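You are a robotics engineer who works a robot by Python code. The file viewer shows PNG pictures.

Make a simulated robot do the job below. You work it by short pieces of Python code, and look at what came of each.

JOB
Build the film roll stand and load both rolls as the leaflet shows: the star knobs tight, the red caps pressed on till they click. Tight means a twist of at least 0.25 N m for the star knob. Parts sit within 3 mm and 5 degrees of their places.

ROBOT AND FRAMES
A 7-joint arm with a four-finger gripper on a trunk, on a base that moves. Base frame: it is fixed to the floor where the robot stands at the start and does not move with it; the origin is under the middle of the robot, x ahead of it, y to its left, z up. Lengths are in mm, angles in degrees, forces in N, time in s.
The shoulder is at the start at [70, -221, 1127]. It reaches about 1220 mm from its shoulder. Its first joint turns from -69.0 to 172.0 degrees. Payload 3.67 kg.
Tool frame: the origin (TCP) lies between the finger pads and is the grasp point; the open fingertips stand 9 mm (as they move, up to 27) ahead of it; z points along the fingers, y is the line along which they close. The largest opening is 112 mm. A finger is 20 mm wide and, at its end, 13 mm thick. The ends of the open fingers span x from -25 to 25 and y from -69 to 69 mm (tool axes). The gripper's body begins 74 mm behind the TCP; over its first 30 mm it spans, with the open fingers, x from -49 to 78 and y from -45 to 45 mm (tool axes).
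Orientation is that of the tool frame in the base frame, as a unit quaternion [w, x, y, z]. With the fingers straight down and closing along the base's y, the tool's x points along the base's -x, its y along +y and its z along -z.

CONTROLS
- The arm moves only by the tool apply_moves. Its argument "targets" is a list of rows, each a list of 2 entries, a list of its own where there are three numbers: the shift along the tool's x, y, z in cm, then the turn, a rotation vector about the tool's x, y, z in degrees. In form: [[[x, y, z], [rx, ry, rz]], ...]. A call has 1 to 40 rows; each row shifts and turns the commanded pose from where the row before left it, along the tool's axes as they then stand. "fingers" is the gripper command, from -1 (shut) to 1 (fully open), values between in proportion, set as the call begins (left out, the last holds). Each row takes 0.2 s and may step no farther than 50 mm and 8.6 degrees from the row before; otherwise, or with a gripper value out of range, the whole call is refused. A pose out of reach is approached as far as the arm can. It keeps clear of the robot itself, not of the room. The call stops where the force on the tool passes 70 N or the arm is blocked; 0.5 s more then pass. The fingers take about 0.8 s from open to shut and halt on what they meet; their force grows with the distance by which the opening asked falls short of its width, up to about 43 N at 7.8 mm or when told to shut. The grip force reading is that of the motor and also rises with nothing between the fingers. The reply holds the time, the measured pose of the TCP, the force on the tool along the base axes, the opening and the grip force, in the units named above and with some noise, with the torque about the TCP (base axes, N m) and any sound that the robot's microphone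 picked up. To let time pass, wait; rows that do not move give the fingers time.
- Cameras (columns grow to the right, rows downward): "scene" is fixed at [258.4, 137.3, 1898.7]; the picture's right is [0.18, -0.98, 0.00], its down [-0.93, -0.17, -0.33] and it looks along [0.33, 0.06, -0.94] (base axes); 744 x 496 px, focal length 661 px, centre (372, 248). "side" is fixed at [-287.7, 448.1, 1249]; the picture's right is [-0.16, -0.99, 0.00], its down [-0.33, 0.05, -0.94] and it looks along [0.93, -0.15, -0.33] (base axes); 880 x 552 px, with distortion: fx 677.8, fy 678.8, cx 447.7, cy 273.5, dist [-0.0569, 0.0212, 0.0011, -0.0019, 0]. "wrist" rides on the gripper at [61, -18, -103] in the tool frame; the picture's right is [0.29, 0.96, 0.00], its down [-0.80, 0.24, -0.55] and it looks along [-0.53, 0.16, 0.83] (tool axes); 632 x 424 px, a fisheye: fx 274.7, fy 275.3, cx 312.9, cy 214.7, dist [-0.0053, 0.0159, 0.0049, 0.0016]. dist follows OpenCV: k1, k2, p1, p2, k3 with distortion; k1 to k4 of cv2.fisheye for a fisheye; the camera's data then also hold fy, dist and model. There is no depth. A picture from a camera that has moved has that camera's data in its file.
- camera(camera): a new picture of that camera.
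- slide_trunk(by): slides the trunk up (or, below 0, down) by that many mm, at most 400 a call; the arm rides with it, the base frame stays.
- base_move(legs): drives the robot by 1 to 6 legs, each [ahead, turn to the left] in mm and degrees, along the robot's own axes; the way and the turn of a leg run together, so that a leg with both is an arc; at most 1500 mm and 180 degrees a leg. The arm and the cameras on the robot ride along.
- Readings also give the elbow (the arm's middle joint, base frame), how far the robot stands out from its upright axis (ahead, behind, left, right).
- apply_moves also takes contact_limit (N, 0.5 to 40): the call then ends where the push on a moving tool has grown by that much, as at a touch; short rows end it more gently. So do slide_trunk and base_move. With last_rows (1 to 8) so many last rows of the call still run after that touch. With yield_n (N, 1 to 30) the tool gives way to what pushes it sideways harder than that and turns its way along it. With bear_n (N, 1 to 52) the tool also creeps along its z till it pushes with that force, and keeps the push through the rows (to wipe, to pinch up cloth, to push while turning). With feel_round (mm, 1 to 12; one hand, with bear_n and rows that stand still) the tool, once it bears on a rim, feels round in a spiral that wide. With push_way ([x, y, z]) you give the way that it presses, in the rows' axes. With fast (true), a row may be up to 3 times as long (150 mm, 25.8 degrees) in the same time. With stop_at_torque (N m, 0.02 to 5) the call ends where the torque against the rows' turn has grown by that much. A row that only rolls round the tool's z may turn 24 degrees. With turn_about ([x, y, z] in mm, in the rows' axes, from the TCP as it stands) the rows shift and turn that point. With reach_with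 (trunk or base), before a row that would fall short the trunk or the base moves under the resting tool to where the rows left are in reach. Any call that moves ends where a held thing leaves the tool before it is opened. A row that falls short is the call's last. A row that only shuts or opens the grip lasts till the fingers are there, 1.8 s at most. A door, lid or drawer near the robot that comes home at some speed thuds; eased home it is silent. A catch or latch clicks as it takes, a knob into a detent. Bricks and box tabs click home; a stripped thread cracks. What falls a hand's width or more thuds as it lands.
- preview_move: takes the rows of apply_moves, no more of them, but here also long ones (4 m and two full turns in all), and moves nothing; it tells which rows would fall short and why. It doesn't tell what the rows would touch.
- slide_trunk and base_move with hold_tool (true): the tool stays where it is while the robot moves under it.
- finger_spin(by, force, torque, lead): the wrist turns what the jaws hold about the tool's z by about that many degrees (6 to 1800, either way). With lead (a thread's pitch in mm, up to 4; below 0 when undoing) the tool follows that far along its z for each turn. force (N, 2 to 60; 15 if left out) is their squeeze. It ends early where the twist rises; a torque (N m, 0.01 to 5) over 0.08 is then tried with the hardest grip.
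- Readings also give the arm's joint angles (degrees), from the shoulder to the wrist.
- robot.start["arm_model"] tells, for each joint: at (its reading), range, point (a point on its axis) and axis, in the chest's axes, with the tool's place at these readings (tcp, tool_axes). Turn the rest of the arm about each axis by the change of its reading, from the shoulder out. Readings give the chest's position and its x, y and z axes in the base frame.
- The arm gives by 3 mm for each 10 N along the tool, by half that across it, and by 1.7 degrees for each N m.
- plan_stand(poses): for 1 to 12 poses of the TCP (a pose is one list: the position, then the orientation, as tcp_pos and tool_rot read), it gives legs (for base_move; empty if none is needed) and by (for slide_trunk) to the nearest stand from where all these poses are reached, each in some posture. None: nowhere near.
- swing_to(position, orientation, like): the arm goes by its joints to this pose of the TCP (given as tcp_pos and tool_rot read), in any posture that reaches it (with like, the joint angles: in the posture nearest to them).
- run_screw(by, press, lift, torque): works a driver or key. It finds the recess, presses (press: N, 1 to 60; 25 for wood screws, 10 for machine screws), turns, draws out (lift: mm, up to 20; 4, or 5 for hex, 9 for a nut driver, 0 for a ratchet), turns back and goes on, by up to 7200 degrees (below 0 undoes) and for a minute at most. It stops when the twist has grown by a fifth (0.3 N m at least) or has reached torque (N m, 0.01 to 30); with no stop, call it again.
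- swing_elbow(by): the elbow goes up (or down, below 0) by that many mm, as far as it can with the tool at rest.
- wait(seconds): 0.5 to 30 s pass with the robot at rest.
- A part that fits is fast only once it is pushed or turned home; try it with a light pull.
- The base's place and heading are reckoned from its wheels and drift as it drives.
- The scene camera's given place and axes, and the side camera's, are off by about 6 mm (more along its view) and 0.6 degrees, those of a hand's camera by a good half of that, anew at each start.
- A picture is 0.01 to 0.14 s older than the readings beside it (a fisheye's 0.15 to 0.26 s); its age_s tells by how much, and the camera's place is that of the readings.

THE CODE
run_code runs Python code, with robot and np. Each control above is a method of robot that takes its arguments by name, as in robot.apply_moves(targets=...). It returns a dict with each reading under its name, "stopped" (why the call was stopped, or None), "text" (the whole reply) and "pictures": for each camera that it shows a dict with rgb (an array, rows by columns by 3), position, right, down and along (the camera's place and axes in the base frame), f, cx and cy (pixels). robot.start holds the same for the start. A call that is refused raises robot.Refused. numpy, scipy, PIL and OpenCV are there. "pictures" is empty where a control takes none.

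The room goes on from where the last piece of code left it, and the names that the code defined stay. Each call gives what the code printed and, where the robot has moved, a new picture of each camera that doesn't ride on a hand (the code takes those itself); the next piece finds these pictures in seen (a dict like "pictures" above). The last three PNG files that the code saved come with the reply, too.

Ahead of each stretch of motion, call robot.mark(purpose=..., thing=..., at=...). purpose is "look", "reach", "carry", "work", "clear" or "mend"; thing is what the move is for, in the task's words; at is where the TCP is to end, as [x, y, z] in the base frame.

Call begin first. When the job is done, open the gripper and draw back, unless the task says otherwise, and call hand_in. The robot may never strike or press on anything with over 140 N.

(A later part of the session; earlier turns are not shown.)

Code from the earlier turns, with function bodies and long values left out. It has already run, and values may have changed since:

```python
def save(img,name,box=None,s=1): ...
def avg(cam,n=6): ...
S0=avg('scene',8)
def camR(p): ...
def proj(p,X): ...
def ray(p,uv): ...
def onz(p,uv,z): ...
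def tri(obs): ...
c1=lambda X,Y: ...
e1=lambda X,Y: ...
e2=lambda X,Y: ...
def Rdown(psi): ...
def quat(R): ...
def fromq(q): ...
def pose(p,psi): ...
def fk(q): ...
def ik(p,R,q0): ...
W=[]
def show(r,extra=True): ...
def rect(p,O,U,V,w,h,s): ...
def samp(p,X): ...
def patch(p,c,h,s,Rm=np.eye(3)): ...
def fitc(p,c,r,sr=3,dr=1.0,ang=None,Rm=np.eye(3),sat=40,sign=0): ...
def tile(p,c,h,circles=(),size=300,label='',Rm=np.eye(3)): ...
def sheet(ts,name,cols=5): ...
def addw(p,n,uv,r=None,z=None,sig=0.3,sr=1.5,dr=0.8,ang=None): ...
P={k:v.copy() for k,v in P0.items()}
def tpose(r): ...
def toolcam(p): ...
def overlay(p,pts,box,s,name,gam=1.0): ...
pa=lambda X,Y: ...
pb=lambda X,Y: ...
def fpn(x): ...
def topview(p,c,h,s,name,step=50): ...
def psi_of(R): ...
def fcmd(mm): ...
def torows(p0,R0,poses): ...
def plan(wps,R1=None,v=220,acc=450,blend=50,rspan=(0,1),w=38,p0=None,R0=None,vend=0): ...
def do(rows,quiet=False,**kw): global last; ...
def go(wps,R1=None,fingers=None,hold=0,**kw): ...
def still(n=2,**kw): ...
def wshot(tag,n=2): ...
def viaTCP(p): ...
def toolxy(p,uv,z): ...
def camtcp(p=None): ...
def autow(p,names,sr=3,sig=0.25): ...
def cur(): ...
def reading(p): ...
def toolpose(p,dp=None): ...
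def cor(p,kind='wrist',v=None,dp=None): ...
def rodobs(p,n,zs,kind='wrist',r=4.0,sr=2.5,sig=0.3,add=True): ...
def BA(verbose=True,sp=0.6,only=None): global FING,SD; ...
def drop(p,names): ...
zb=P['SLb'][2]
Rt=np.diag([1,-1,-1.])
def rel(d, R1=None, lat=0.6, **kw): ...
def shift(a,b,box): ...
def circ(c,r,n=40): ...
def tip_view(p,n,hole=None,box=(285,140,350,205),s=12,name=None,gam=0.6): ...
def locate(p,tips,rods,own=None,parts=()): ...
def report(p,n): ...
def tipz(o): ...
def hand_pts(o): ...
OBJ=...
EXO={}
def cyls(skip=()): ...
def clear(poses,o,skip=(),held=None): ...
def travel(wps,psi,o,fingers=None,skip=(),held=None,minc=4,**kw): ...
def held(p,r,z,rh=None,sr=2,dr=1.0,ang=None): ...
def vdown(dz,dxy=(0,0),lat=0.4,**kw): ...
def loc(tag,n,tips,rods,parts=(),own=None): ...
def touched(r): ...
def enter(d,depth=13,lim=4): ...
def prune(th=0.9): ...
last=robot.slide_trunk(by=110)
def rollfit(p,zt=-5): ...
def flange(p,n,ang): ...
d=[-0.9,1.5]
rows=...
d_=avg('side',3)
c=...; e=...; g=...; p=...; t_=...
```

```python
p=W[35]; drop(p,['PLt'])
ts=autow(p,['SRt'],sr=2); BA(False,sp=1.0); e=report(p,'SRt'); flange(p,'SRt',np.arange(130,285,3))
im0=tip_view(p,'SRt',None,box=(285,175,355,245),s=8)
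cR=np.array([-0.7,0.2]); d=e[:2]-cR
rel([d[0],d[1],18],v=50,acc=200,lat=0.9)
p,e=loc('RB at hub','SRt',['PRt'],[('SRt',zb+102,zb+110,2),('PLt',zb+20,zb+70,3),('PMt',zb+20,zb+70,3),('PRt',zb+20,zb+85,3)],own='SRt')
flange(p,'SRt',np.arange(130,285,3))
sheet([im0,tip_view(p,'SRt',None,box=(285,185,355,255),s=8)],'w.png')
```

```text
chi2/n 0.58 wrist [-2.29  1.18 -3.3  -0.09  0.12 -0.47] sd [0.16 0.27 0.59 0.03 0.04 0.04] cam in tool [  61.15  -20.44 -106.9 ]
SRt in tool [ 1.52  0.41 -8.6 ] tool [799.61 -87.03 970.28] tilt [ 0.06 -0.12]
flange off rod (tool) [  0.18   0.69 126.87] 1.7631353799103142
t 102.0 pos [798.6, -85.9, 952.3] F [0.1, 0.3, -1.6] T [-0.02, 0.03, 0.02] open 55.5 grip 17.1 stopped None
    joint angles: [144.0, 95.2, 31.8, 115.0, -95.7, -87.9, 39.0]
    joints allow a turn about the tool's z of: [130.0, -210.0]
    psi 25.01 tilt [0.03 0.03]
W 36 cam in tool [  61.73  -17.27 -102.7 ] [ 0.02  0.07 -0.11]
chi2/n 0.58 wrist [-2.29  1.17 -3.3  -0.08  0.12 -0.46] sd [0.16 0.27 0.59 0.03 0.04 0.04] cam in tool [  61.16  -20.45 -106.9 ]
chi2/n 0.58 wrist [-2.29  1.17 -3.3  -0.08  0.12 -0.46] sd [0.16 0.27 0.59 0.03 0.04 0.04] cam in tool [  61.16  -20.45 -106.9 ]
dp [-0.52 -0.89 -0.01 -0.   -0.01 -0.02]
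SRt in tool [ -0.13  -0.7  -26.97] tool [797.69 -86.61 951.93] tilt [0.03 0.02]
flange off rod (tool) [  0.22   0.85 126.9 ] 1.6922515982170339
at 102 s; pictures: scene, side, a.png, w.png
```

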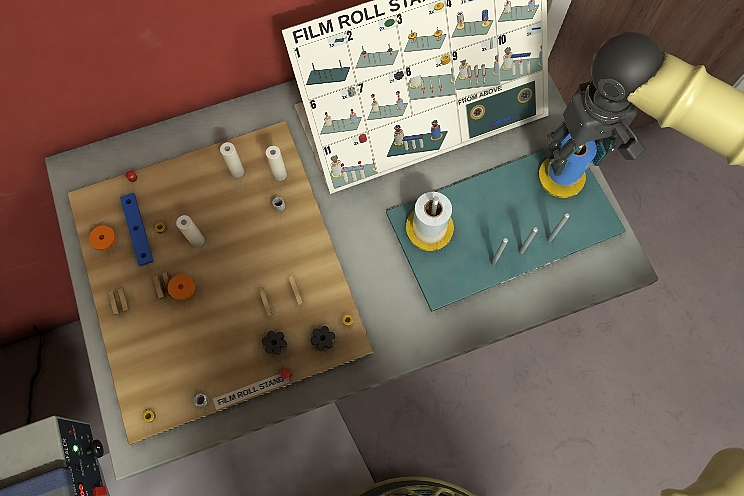

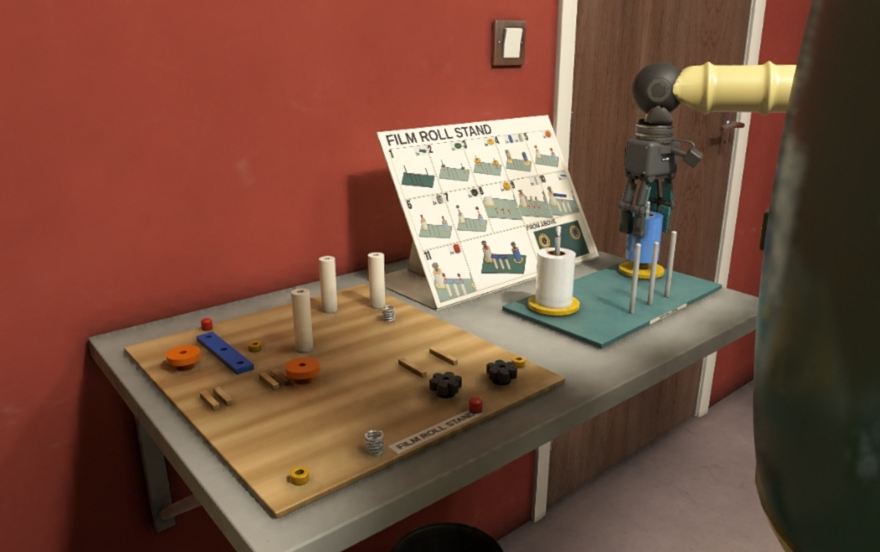

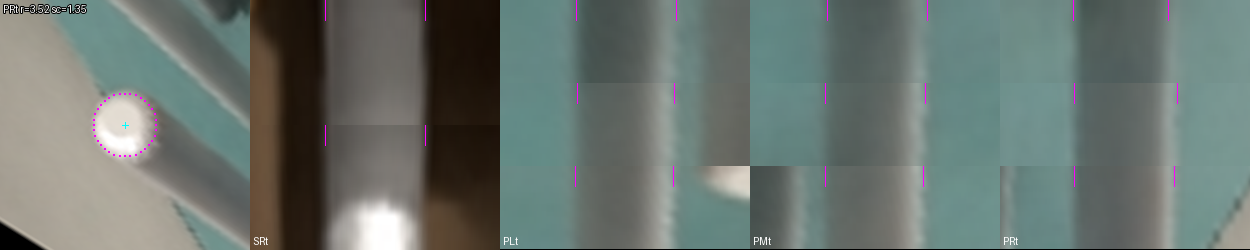

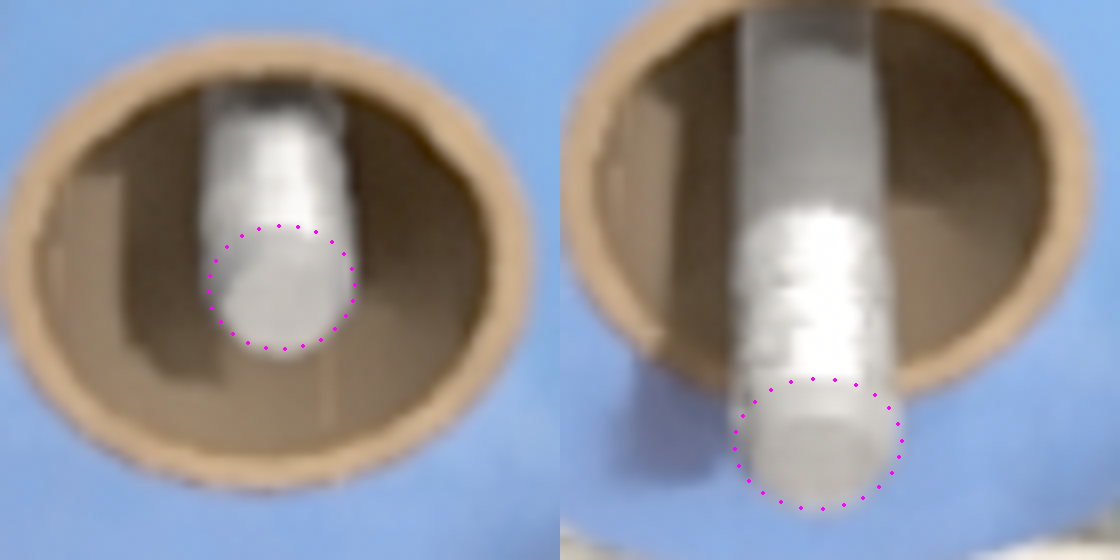

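```python
d=[0.6,-0.5]
rows=[[[d[0]*0.07,d[1]*0.07,0.1],[0,0,0]],[[d[0]*0.03,d[1]*0.03,0.15],[0,0,0]]]+[[[0,0,0.15],[0,0,0]]]*2+[[[0,0,0.35],[0,0,0]]]*3+[[[0,0,0.2],[0,0,0]]]*4
r=do(rows,contact_limit=5); print(cur()[0])
d_=avg('side',3); save(d_['rgb'],'d.png',(590,160,700,300),7)
if cur()[0][2]<936:
    robot.mark(purpose='clear',thing='blue roll',at=[798,-87,1020])
    still(1,fingers=fcmd(68))
    EXO['rollR']=(P['SRt'][:2].copy(),29,938)
    g=P['O2']; t_,R_=cur(); print(g)
    robot.mark(purpose='reach',thing='orange disc',at=[float(g[0]),float(g[1]),885])
    if travel([[t_[0],t_[1],1050],[g[0],g[1],1030],[g[0],g[1],915]],30,68,blend=[35,60],skip=['rollR']):
        p=wshot('over O2'); save(p['rgb'],'w.png',s=2); print(last['elbow'])
```

```text
t 104.6 pos [798.0, -86.7, 934.6] F [-0.8, -0.1, -1.2] T [0.02, -0.02, 0.0] open 55.5 grip 17.3 stopped stopped in row 10: the force on the tool changed by as much as was asked; the commanded pose now lies on the row's line, as far along as the tool got
    joint angles: [142.9, 95.1, 30.6, 114.5, -96.5, -85.6, 38.8]
    joints allow a turn about the tool's z of: [130.0, -210.0]
    stopped in row 10: the force on the tool changed by as much as was asked; the commanded pose now lies on the row's line, as far along as the tool got
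    psi 25.01 tilt [0.12 0.1 ]
[798.45 -87.07 933.98]
t 105.3 pos [797.9, -86.6, 934.4] F [-0.3, -1.0, 0.1] T [0.01, -0.01, 0.0] open 68.0 grip 0.0 stopped None
    mean force: [0.04, 0.19, -0.04]
    joint angles: [142.9, 95.0, 30.6, 114.4, -96.4, -85.6, 38.7]
    joints allow a turn about the tool's z of: [130.0, -210.0]
    psi 25.01 tilt [0.04 0.08]
[486.84 502.98 866.89]
clear [('O2', 28.9), ('SRt', 29.9), ('T1', 38.7), ('SLt', 40.0), ('B3', 55.3)]
t 110.7 pos [485.1, 502.5, 914.8] F [0.6, -0.1, 0.5] T [-0.01, 0.0, 0.01] open 68.0 grip 0.1 stopped None
    joint angles: [110.9, 14.8, 51.8, 101.4, -73.1, -55.7, 86.3]
    joints allow a turn about the tool's z of: [130.0, -260.0]
    psi 29.9 tilt [-0.07 -0.09]
W 37 cam in tool [  61.37  -16.44 -102.39] [-0.14  0.01 -0.02]
[632.3, 124.6, 1398.9]
at 111 s; pictures: scene, side, d.png, w.png
```

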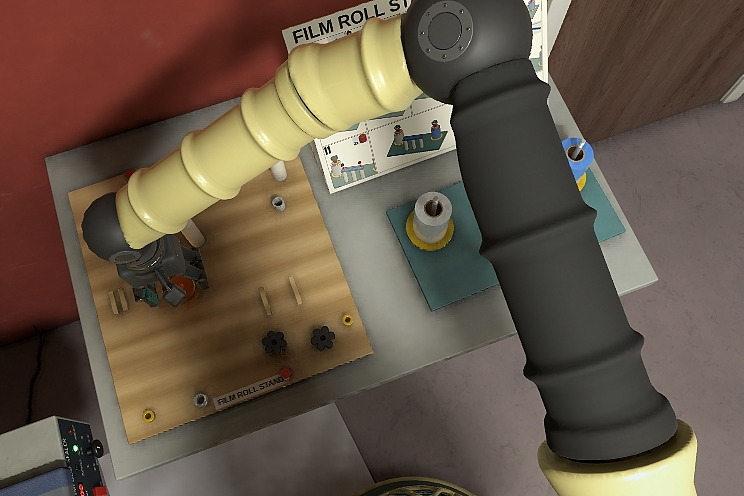

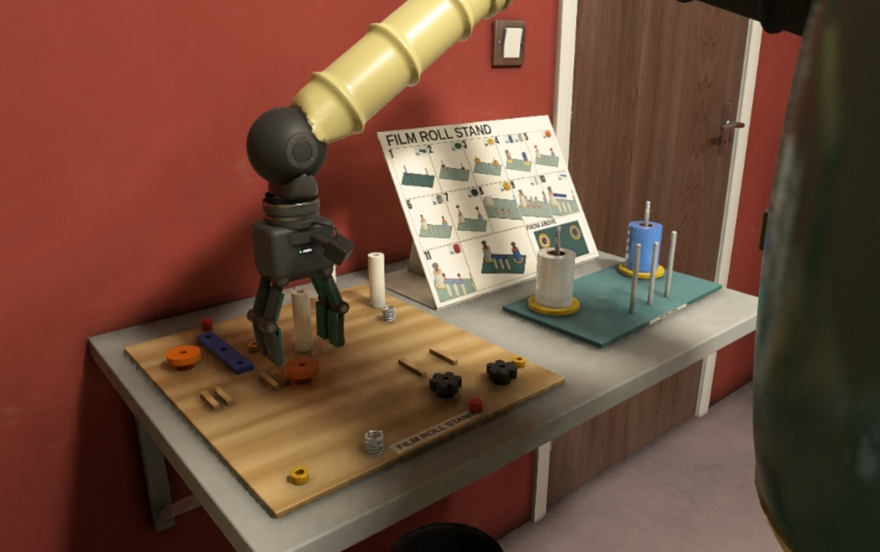

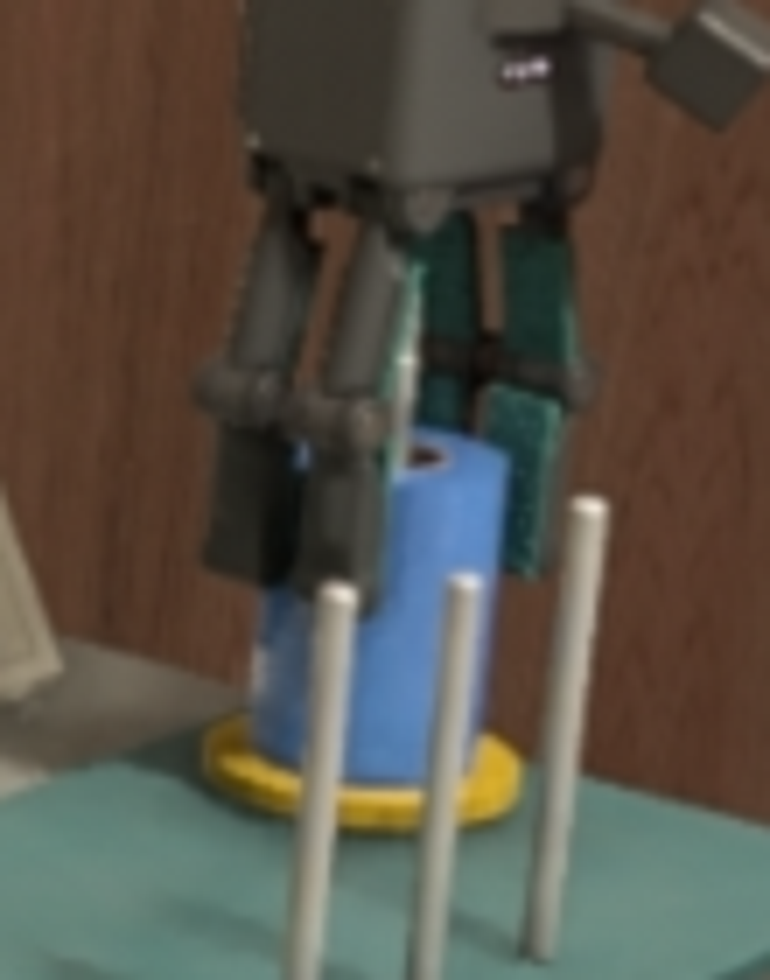

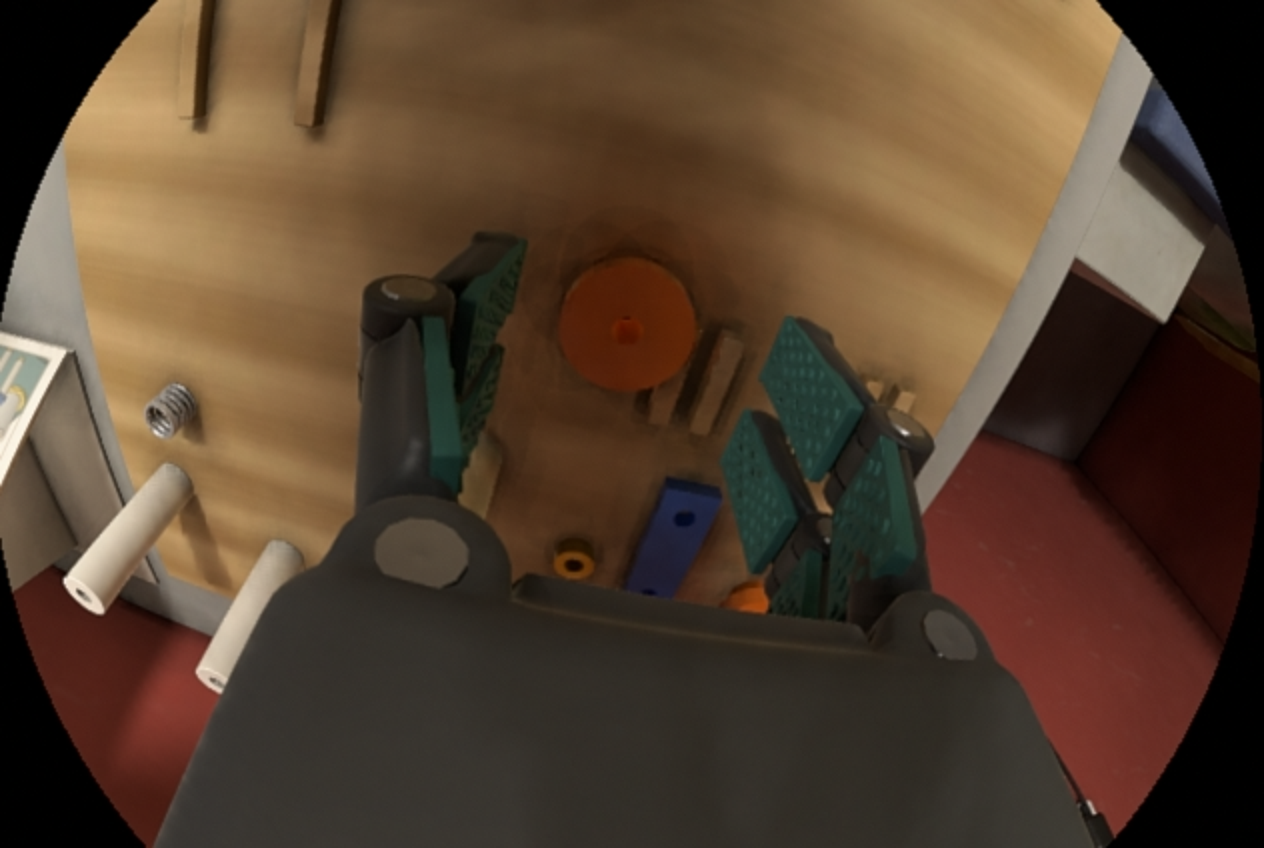

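```python
p=W[37]
ts=autow(p,['O2','C1','B3','T3'],sr=3)
addw(p,'Sp1',np.array((161,421))/2-0.5,sig=0.8)
BA(only=1,sp=1.0); e=report(p,'O2')
q=cor(p); c,rr,sc=fitc(q,P['O2'],22,sr=1,dr=2,ang=np.arange(-70,130,3)); print('outer',c-P['O2'],rr); ts.append(tile(q,c,28,[(c,rr)],250))
print('strip corner',tri([(cor(W[37]),np.array((708,433))/2-0.5),(cor(W[16]),np.array((1004,362))/2-0.5),(cor(S0,'scene'),c2s(381,659) if False else (60+376/4,110+662/4))]))
sheet(ts,'a.png',6)
if np.hypot(e[0],e[1])<5 and 40<e[2]<55:
    rel([e[0],e[1],e[2]-20.3],v=90,acc=250,lat=0.8,fingers=54)
    still(2,fingers=fcmd(35))
    p=wshot('O2 gripped'); save(p['rgb'],'w.png',(200,60,440,280),4)
```

```text
chi2/n 0.58 wrist [-2.26  1.17 -3.3  -0.09  0.13 -0.47] sd [0.15 0.27 0.59 0.03 0.04 0.04] cam in tool [  61.16  -20.41 -106.9 ]
wrist SR released [-1.51  0.71  0.    0.01 -0.01 -0.01] [] []
O2 in tool [-2.71 -1.33 47.79] tool [484.03 502.85 914.69] tilt [-0.05 -0.11]
outer [-0.34  0.07  0.  ] 20.885416666666668
strip corner (array([497.51, 555.22, 856.36]), [array([-1.74,  1.11]), array([-0.44,  1.04]), array([-0.46,  1.41])])
t 111.7 pos [487.9, 501.7, 885.2] F [0.2, 1.0, 0.3] T [0.01, 0.02, 0.0] open 54.2 grip 0.1 stopped None
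    joint angles: [109.0, 14.3, 50.7, 100.4, -74.6, -54.2, 86.4]
    joints allow a turn about the tool's z of: [130.0, -260.0]
    psi 29.93 tilt [-0.14 -0.11]
t 113.1 pos [488.0, 503.3, 887.2] F [-0.8, 0.1, 0.7] T [-0.01, 0.04, 0.01] open 39.6 grip 20.3 stopped None
    mean force: [0.28, 0.23, 0.79]
    joint angles: [109.0, 14.2, 50.7, 100.4, -74.4, -54.2, 86.4]
    joints allow a turn about the tool's z of: [130.0, -260.0]
    psi 29.9 tilt [-0.21 -0.12]
W 38 cam in tool [  61.93  -19.42 -103.48] [-0.12 -0.03 -0.02]
at 113 s; pictures: scene, side, a.png, w.png
```

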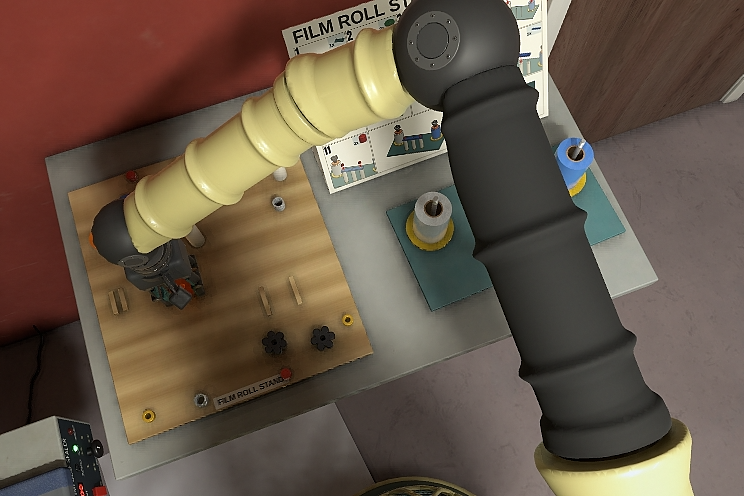

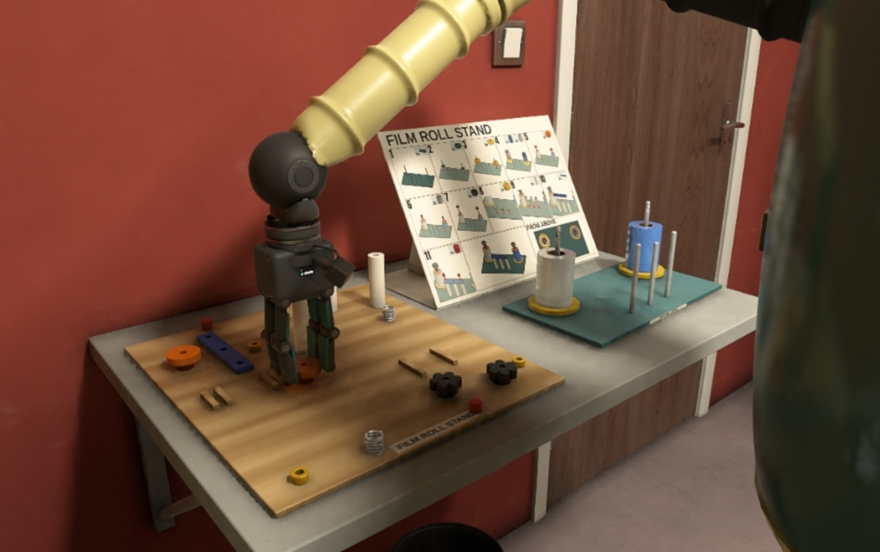

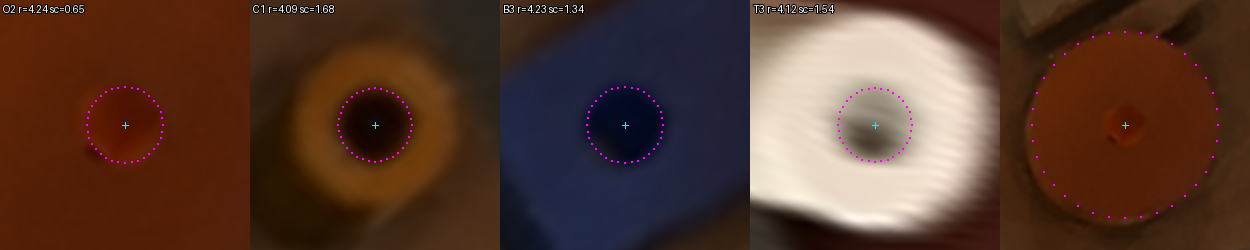

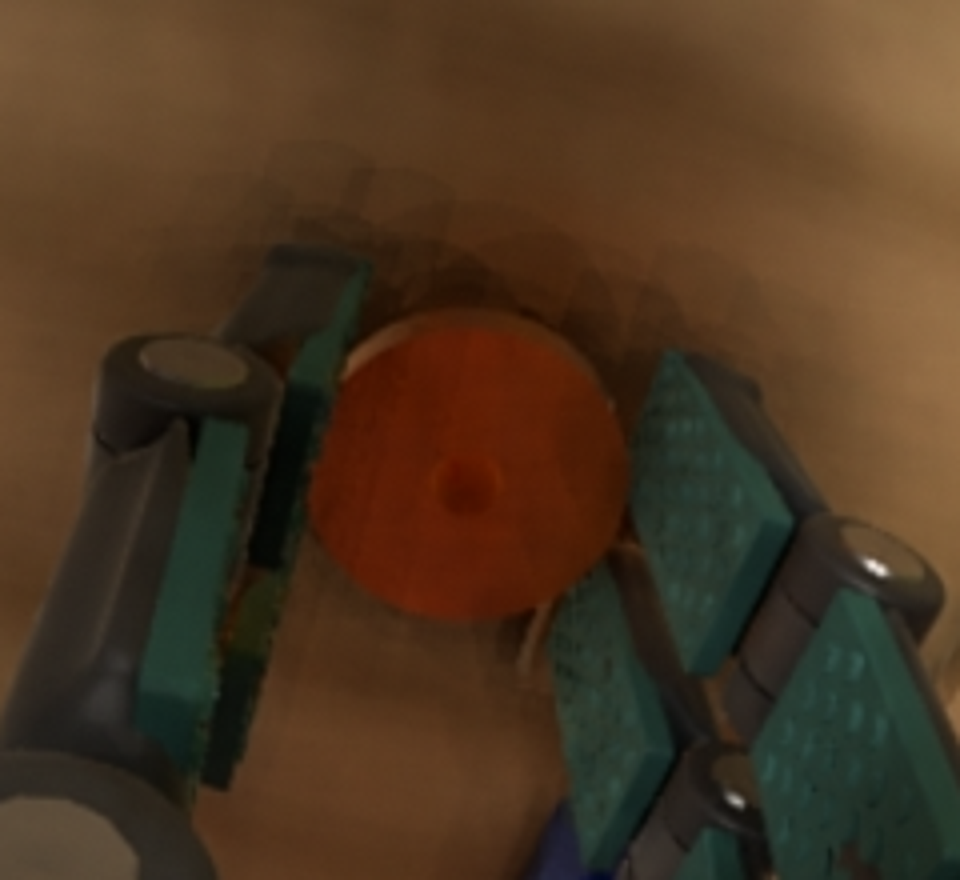

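```python
def discfit(p,r,z0,rh=4.5,ang=np.arange(100,261,3),dr=0.8,span=2):
    q=cor(p,'tool'); out=[]
    for z in (z0-span,z0,z0+span):
        c,rr,sc=fitc(q,[0,0,z],r,sr=2.5,dr=dr,Rm=Rt,ang=ang); c2,r2,s2=fitc(q,c,rh,sr=1.2,dr=0.3,Rm=Rt); print('rim',c,round(rr,2),'hole',c2,round(r2,2),round(s2,2)); out.append((c,rr,c2,r2))
    c,rr,c2,r2=out[1]; return tile(q,c,r+5,[(c,rr),(c2,r2)],400,Rm=Rt)
OBJ.pop('O2',None); g=P['SLt']; t_,R_=cur()
robot.mark(purpose='carry',thing='orange disc',at=[float(g[0]),float(g[1]),968])
RODS_L=[('SRt',zb+100,zb+108,2),('PLt',zb+20,zb+95,3),('PMt',zb+20,zb+88,3),('PRt',zb+20,zb+95,3)]
if travel([[t_[0],t_[1],1010],[g[0]-25,g[1]+55,1085],[g[0],g[1],1085],[g[0],g[1],1042]],0,40,held=(21,40),blend=[70,60,25],rspan=(0.1,0.7)):
    p,e=loc('over SL O','SLt',['PLt','PMt','PRt'],RODS_L,['T1','T3'])
    save(p['rgb'],'w.png',s=2); discfit(p,21,20,ang=np.arange(0,360,3)).save('b.png')
```

```text
clear [('SLt', 22.7), ('T1', 36.6), ('B3', 42.2), ('rollL', 64.0), ('C1', 83.4)]
t 117.0 pos [663.2, 122.8, 1041.6] F [-0.4, 0.4, -1.1] T [0.01, 0.04, 0.01] open 39.6 grip 20.3 stopped None
    joint angles: [140.7, 63.0, 33.3, 125.8, -78.2, -70.8, 91.5]
    joints allow a turn about the tool's z of: [80.0, -260.0]
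    psi 0.41 tilt [0.06 0.1 ]
W 39 cam in tool [  61.14  -17.31 -102.54] [-0.03  0.13 -0.1 ]
chi2/n 0.59 wrist [-2.26  1.15 -3.31 -0.07  0.13 -0.47] sd [0.15 0.27 0.59 0.03 0.04 0.04] cam in tool [  61.19  -20.42 -106.89]
chi2/n 0.59 wrist [-2.26  1.15 -3.31 -0.07  0.13 -0.47] sd [0.15 0.27 0.59 0.03 0.04 0.04] cam in tool [  61.19  -20.42 -106.89]
dp [-0.43  0.11 -0.04  0.02 -0.07 -0.03]
SLt in tool [ 0.34 -0.86 61.84] tool [ 662.83  123.18 1041.14] tilt [0.13 0.12]
rim [ 2.27 -0.8  18.  ] 20.54 hole [ 2.08 -0.96 18.  ] 4.4 1.71
rim [ 1.32 -0.47 20.  ] 20.86 hole [ 1.14 -0.65 20.  ] 4.48 1.71
rim [ 0.38 -0.16 22.  ] 21.18 hole [ 0.18 -0.33 22.  ] 4.55 1.72
at 117 s; pictures: scene, side, a.png, w.png, b.png
```

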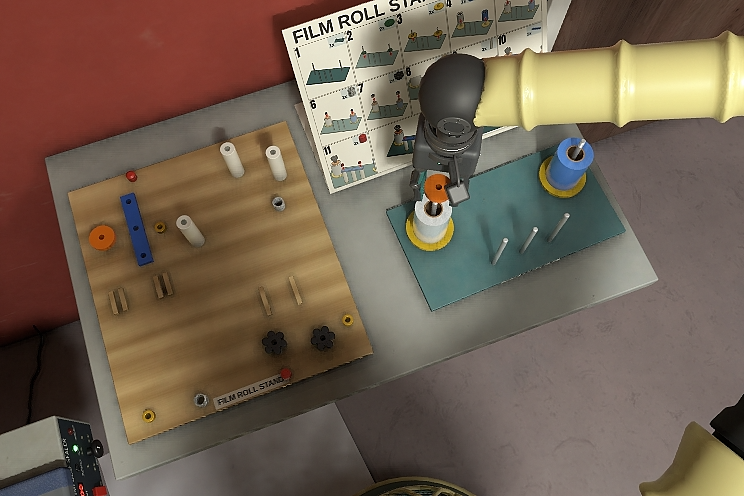

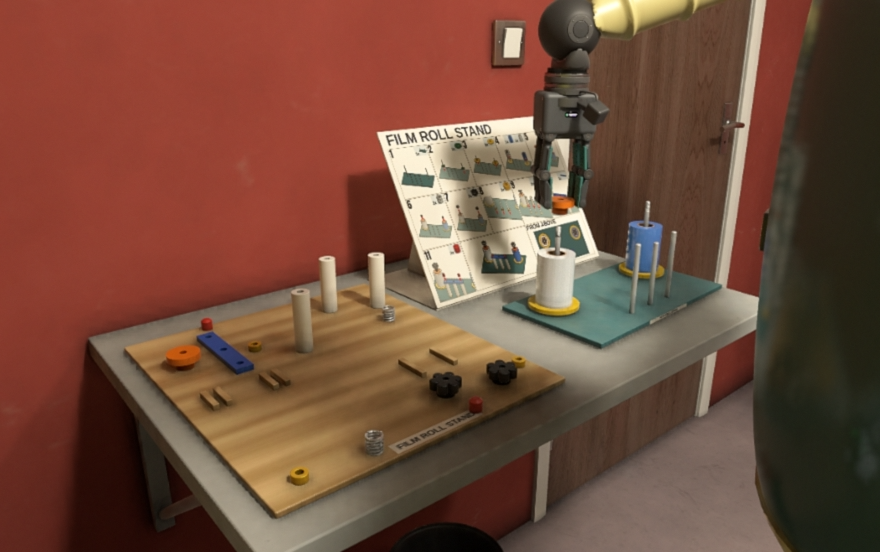

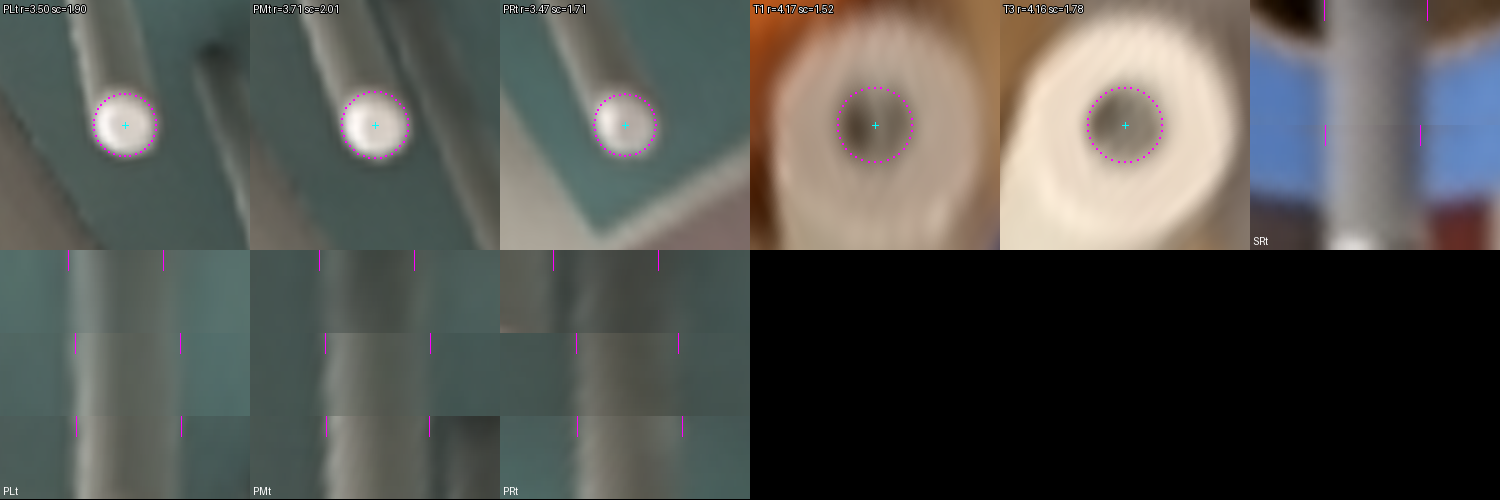

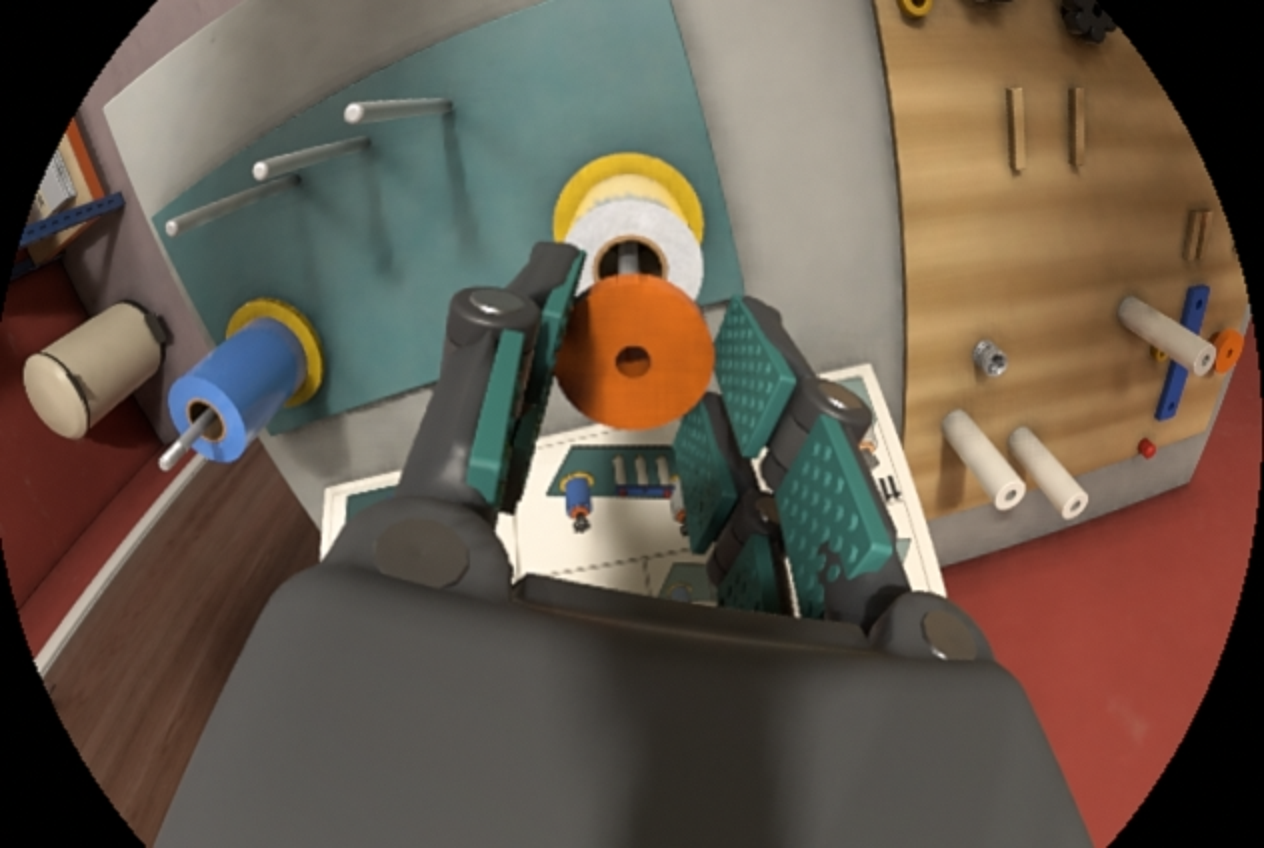

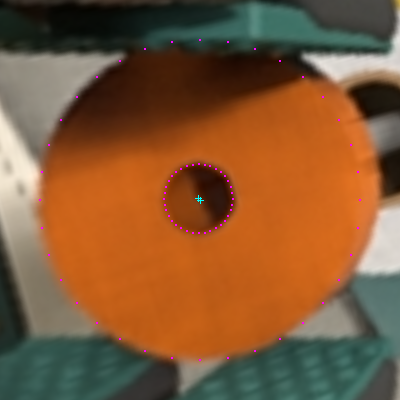

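```python
prune()
cO=np.array([0.6,-0.35])
rel([e[0]-cO[0],e[1]-cO[1],e[2]-45.5],v=60,acc=200,lat=0.9)
p,e=loc('SL tip O','SLt',['PLt','PMt','PRt'],RODS_L,['T1','T3'])
d=e[:2]-cO
if np.linalg.norm(d)<2.2:
    r=enter(d,14)
    p,e=loc('SL in O','SLt',['PLt','PMt','PRt'],RODS_L,['T3'])
    save(p['rgb'],'w.png',(200,60,440,280),4)
```

```text
t 118.1 pos [663.9, 123.4, 1027.7] F [0.3, 0.3, 0.2] T [0.01, 0.03, -0.02] open 39.6 grip 20.9 stopped None
    joint angles: [139.5, 62.7, 32.6, 125.8, -79.4, -69.3, 91.8]
    joints allow a turn about the tool's z of: [80.0, -260.0]
    psi 0.39 tilt [0.05 0.06]
W 40 cam in tool [  62.04  -17.6  -102.54] [-0.1   0.09 -0.13]
chi2/n 0.56 wrist [-2.26  1.15 -3.3  -0.07  0.13 -0.47] sd [0.15 0.27 0.59 0.03 0.04 0.04] cam in tool [  61.19  -20.42 -106.88]
chi2/n 0.56 wrist [-2.26  1.14 -3.3  -0.07  0.13 -0.47] sd [0.15 0.27 0.59 0.03 0.04 0.04] cam in tool [  61.19  -20.42 -106.88]
dp [ 0.59 -0.18 -0.98  0.   -0.06  0.02]
SLt in tool [ 1.57 -0.84 46.91] tool [ 664.07  123.25 1026.28] tilt [0.11 0.06]
t 119.8 pos [661.9, 123.9, 1020.8] F [0.8, -0.1, 1.0] T [0.0, 0.01, 0.01] open 39.6 grip 20.1 stopped stopped in row 6: the force on the tool changed by as much as was asked; the commanded pose now lies on the row's line, as far along as the tool got
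    joint angles: [139.2, 62.6, 32.0, 126.0, -80.0, -68.5, 92.2]
    joints allow a turn about the tool's z of: [80.0, -260.0]
    stopped in row 6: the force on the tool changed by as much as was asked; the commanded pose now lies on the row's line, as far along as the tool got
    psi 0.41 tilt [0.19 0.18]
W 41 cam in tool [  60.55  -19.3  -102.8 ] [-0.11  0.15 -0.1 ]
chi2/n 0.57 wrist [-2.26  1.15 -3.29 -0.07  0.13 -0.46] sd [0.15 0.27 0.58 0.03 0.04 0.04] cam in tool [  61.18  -20.41 -106.87]
chi2/n 0.57 wrist [-2.26  1.15 -3.29 -0.07  0.13 -0.47] sd [0.15 0.27 0.58 0.03 0.04 0.04] cam in tool [  61.18  -20.42 -106.87]
dp [ 0.17 -0.75 -1.09  0.01  0.01  0.  ]
SLt in tool [-0.01  0.02 40.03] tool [ 662.46  122.35 1019.42] tilt [0.18 0.18]
at 120 s; pictures: scene, side, a.png, w.png
```

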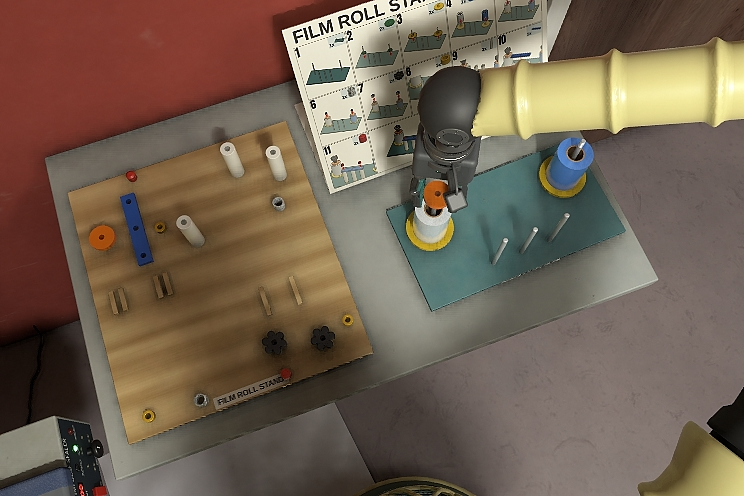

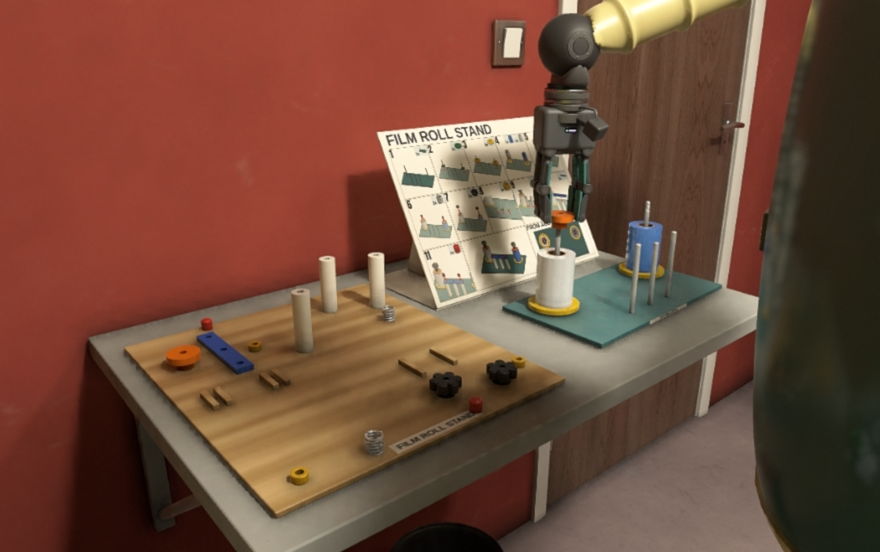

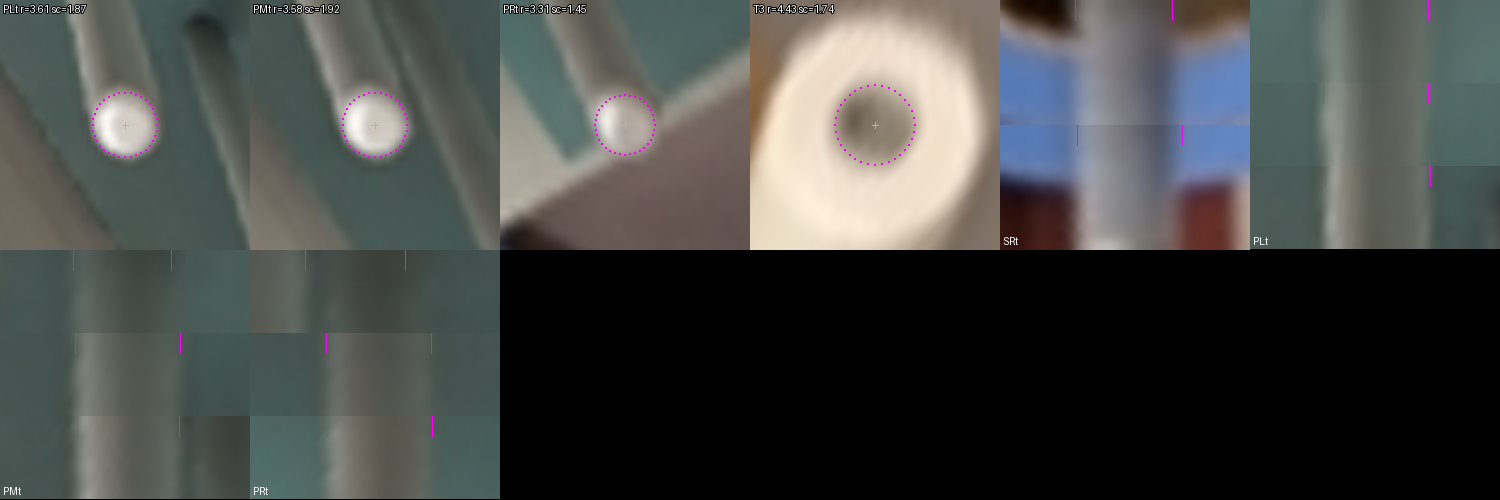

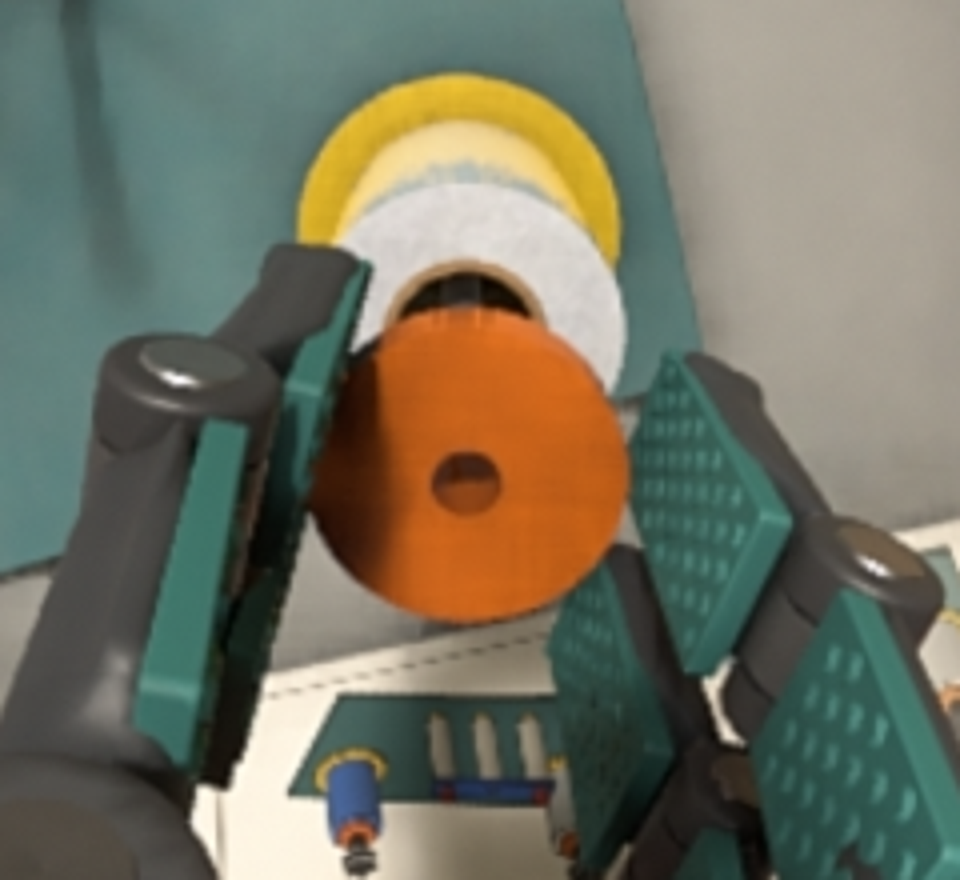

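```python
p=W[41]; q=cor(p); t_,R_=toolpose(p)
for w_ in (W[39],W[40],W[41]):
    q=cor(w_); t_,R_=toolpose(w_)
    c,rr,sc=fitc(q,[P['SLt'][0],P['SLt'][1],938],29,sr=1.5,dr=0,ang=np.arange(120,230,3)); c2,r2,s2=fitc(q,[P['SLt'][0],P['SLt'][1],938],14.9,sr=1.5,dr=0,ang=np.arange(140,255,3))
    print('roll top off rod',R_.T@(c-P['SLt']),R_.T@(c2-P['SLt'])); flange(w_,'SLt',np.arange(110,260,3))
    report(w_,'SLt')
t=rodobs(W[39],'SLt',[915,925,935],add=False); t2=rodobs(W[41],'SLt',[905,912],add=False)
b=discfit(p,21,21,ang=np.arange(90,270,3),span=1)
d_=avg('side',4); save(d_['rgb'],'d.png',(530,195,595,265),14)
overlay(cor(p),np.vstack([circ([P['SLt'][0],P['SLt'][1],z],4,12) for z in (910,930,979)]),(280,110,355,200),11,'w.png',0.6)
```

```text
roll top off rod [-0.41  0.91 41.4 ] [-0.21  0.65 41.4 ]
flange off rod (tool) [ -0.07   0.38 127.4 ] 1.7382050805015783
SLt in tool [ 0.33 -0.88 61.86] tool [ 662.8   123.26 1041.26] tilt [0.11 0.11]
roll top off rod [-0.33  0.99 41.4 ] [-0.15  0.8  41.4 ]
flange off rod (tool) [ -0.     0.57 127.4 ] 1.7651152815199413
SLt in tool [ 1.56 -0.84 46.93] tool [ 664.06  123.29 1026.33] tilt [0.11 0.06]
roll top off rod [-0.28  0.42 41.4 ] [-0.06  0.39 41.4 ]
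flange off rod (tool) [ -0.04   0.13 127.4 ] 1.749481829555796
SLt in tool [-0.01  0.02 40.03] tool [ 662.46  122.35 1019.42] tilt [0.18 0.18]
SLt [(915, np.float64(-0.04), 4.2), (925, np.float64(-0.06), 4.2), (935, np.float64(-0.2), 4.2)]
SLt [(905, np.float64(0.0), 4.2), (912, np.float64(-0.04), 4.1)]
rim [ 1.13 -0.24 20.  ] 20.89 hole [ 1.14 -0.64 20.  ] 4.52 1.5
rim [ 0.7  -0.06 21.  ] 21.06 hole [ 0.68 -0.48 21.  ] 4.55 1.5
rim [ 0.23  0.1  22.  ] 21.24 hole [ 0.2  -0.32 22.  ] 4.58 1.5
at 120 s; pictures: d.png, w.png
```

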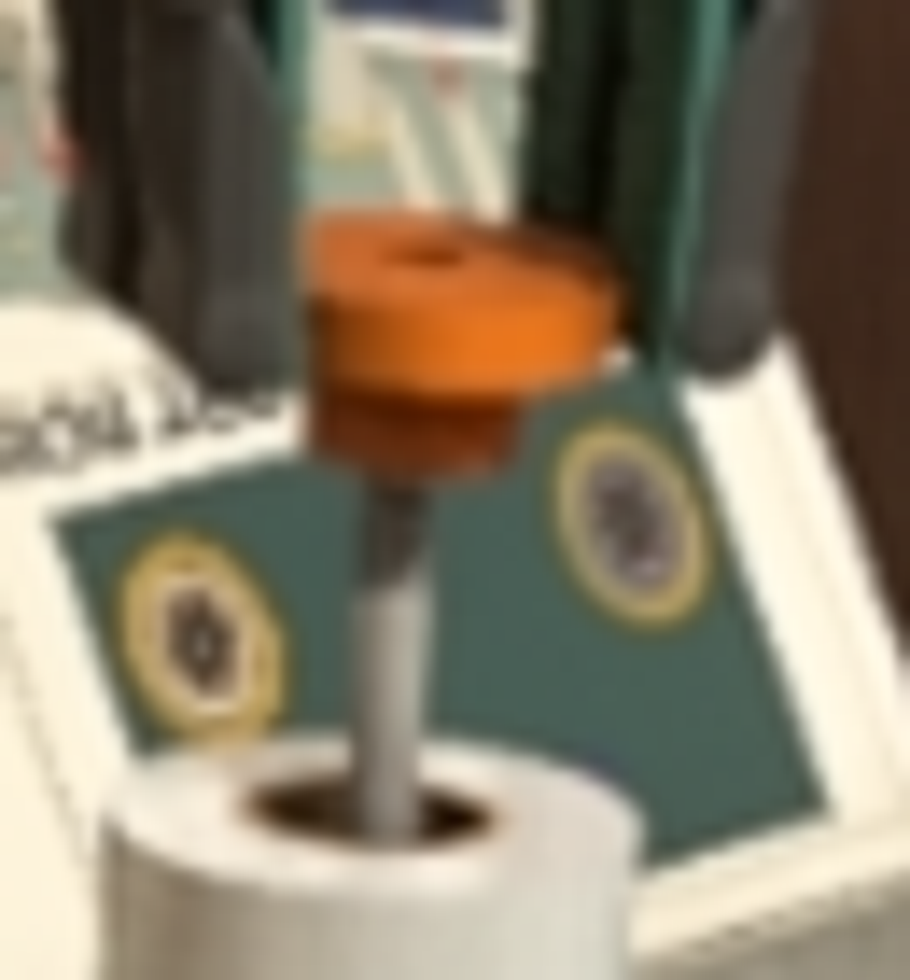

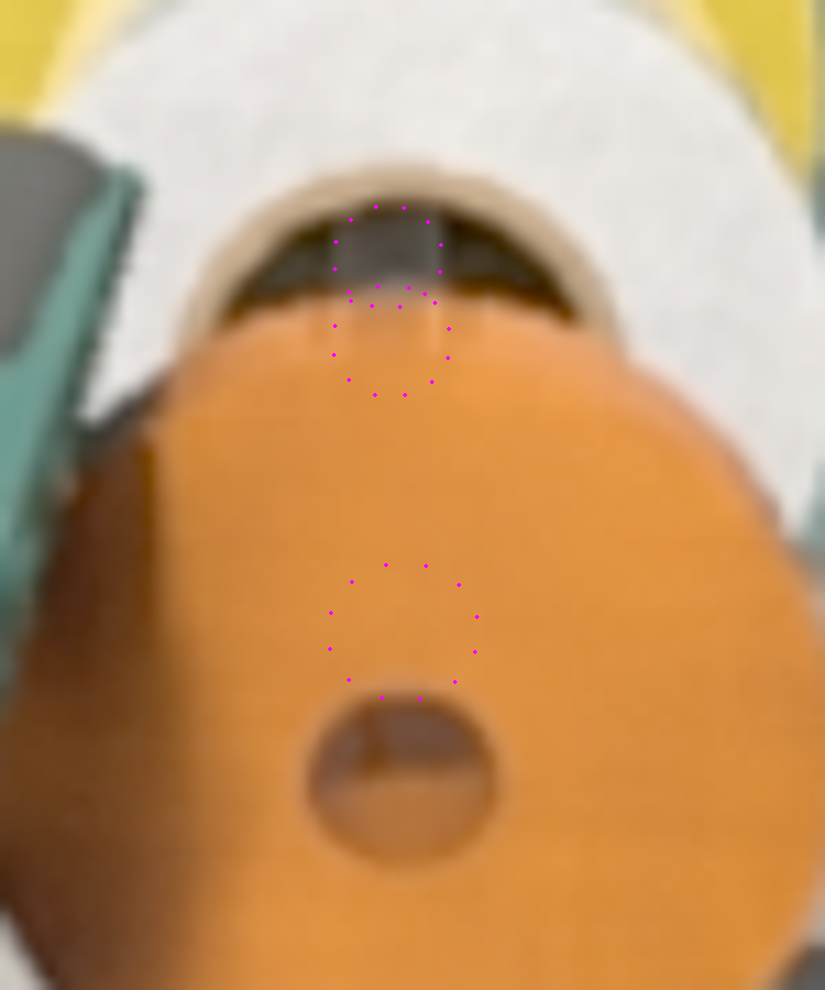

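```python
rows=[[[-0.075,0.05,0.0],[0,0,0]]]+[[[0,0,0.1],[0,0,0]]]*3+[[[0,0,0.25],[0,0,0]]]*3
r=do(rows,contact_limit=5)
p,e=loc('SL in O2','SLt',['PLt','PMt','PRt'],RODS_L,['T3'])
save(p['rgb'],'w.png',(200,60,440,280),4)
```

```text
t 121.7 pos [663.8, 124.3, 1010.6] F [-1.1, 0.8, -0.6] T [0.0, -0.03, -0.06] open 39.6 grip 20.3 stopped None
    joint angles: [138.2, 62.1, 31.6, 125.8, -80.6, -67.4, 92.3]
    joints allow a turn about the tool's z of: [80.0, -260.0]
    psi 0.35 tilt [0.05 0.07]
W 42 cam in tool [  61.15  -18.91 -102.54] [-0.09  0.1  -0.21]
chi2/n 0.6 wrist [-2.26  1.13 -3.28 -0.06  0.13 -0.46] sd [0.15 0.27 0.58 0.03 0.04 0.04] cam in tool [  61.19  -20.42 -106.86]
chi2/n 0.6 wrist [-2.26  1.13 -3.28 -0.06  0.13 -0.46] sd [0.15 0.27 0.58 0.03 0.04 0.04] cam in tool [  61.19  -20.42 -106.86]
dp [ 0.3  -0.18 -0.88  0.03 -0.04  0.04]
SLt in tool [ 1.62 -1.01 29.86] tool [ 664.16  123.48 1009.28] tilt [0.09 0.1 ]
at 122 s; pictures: scene, side, a.png, w.png
```

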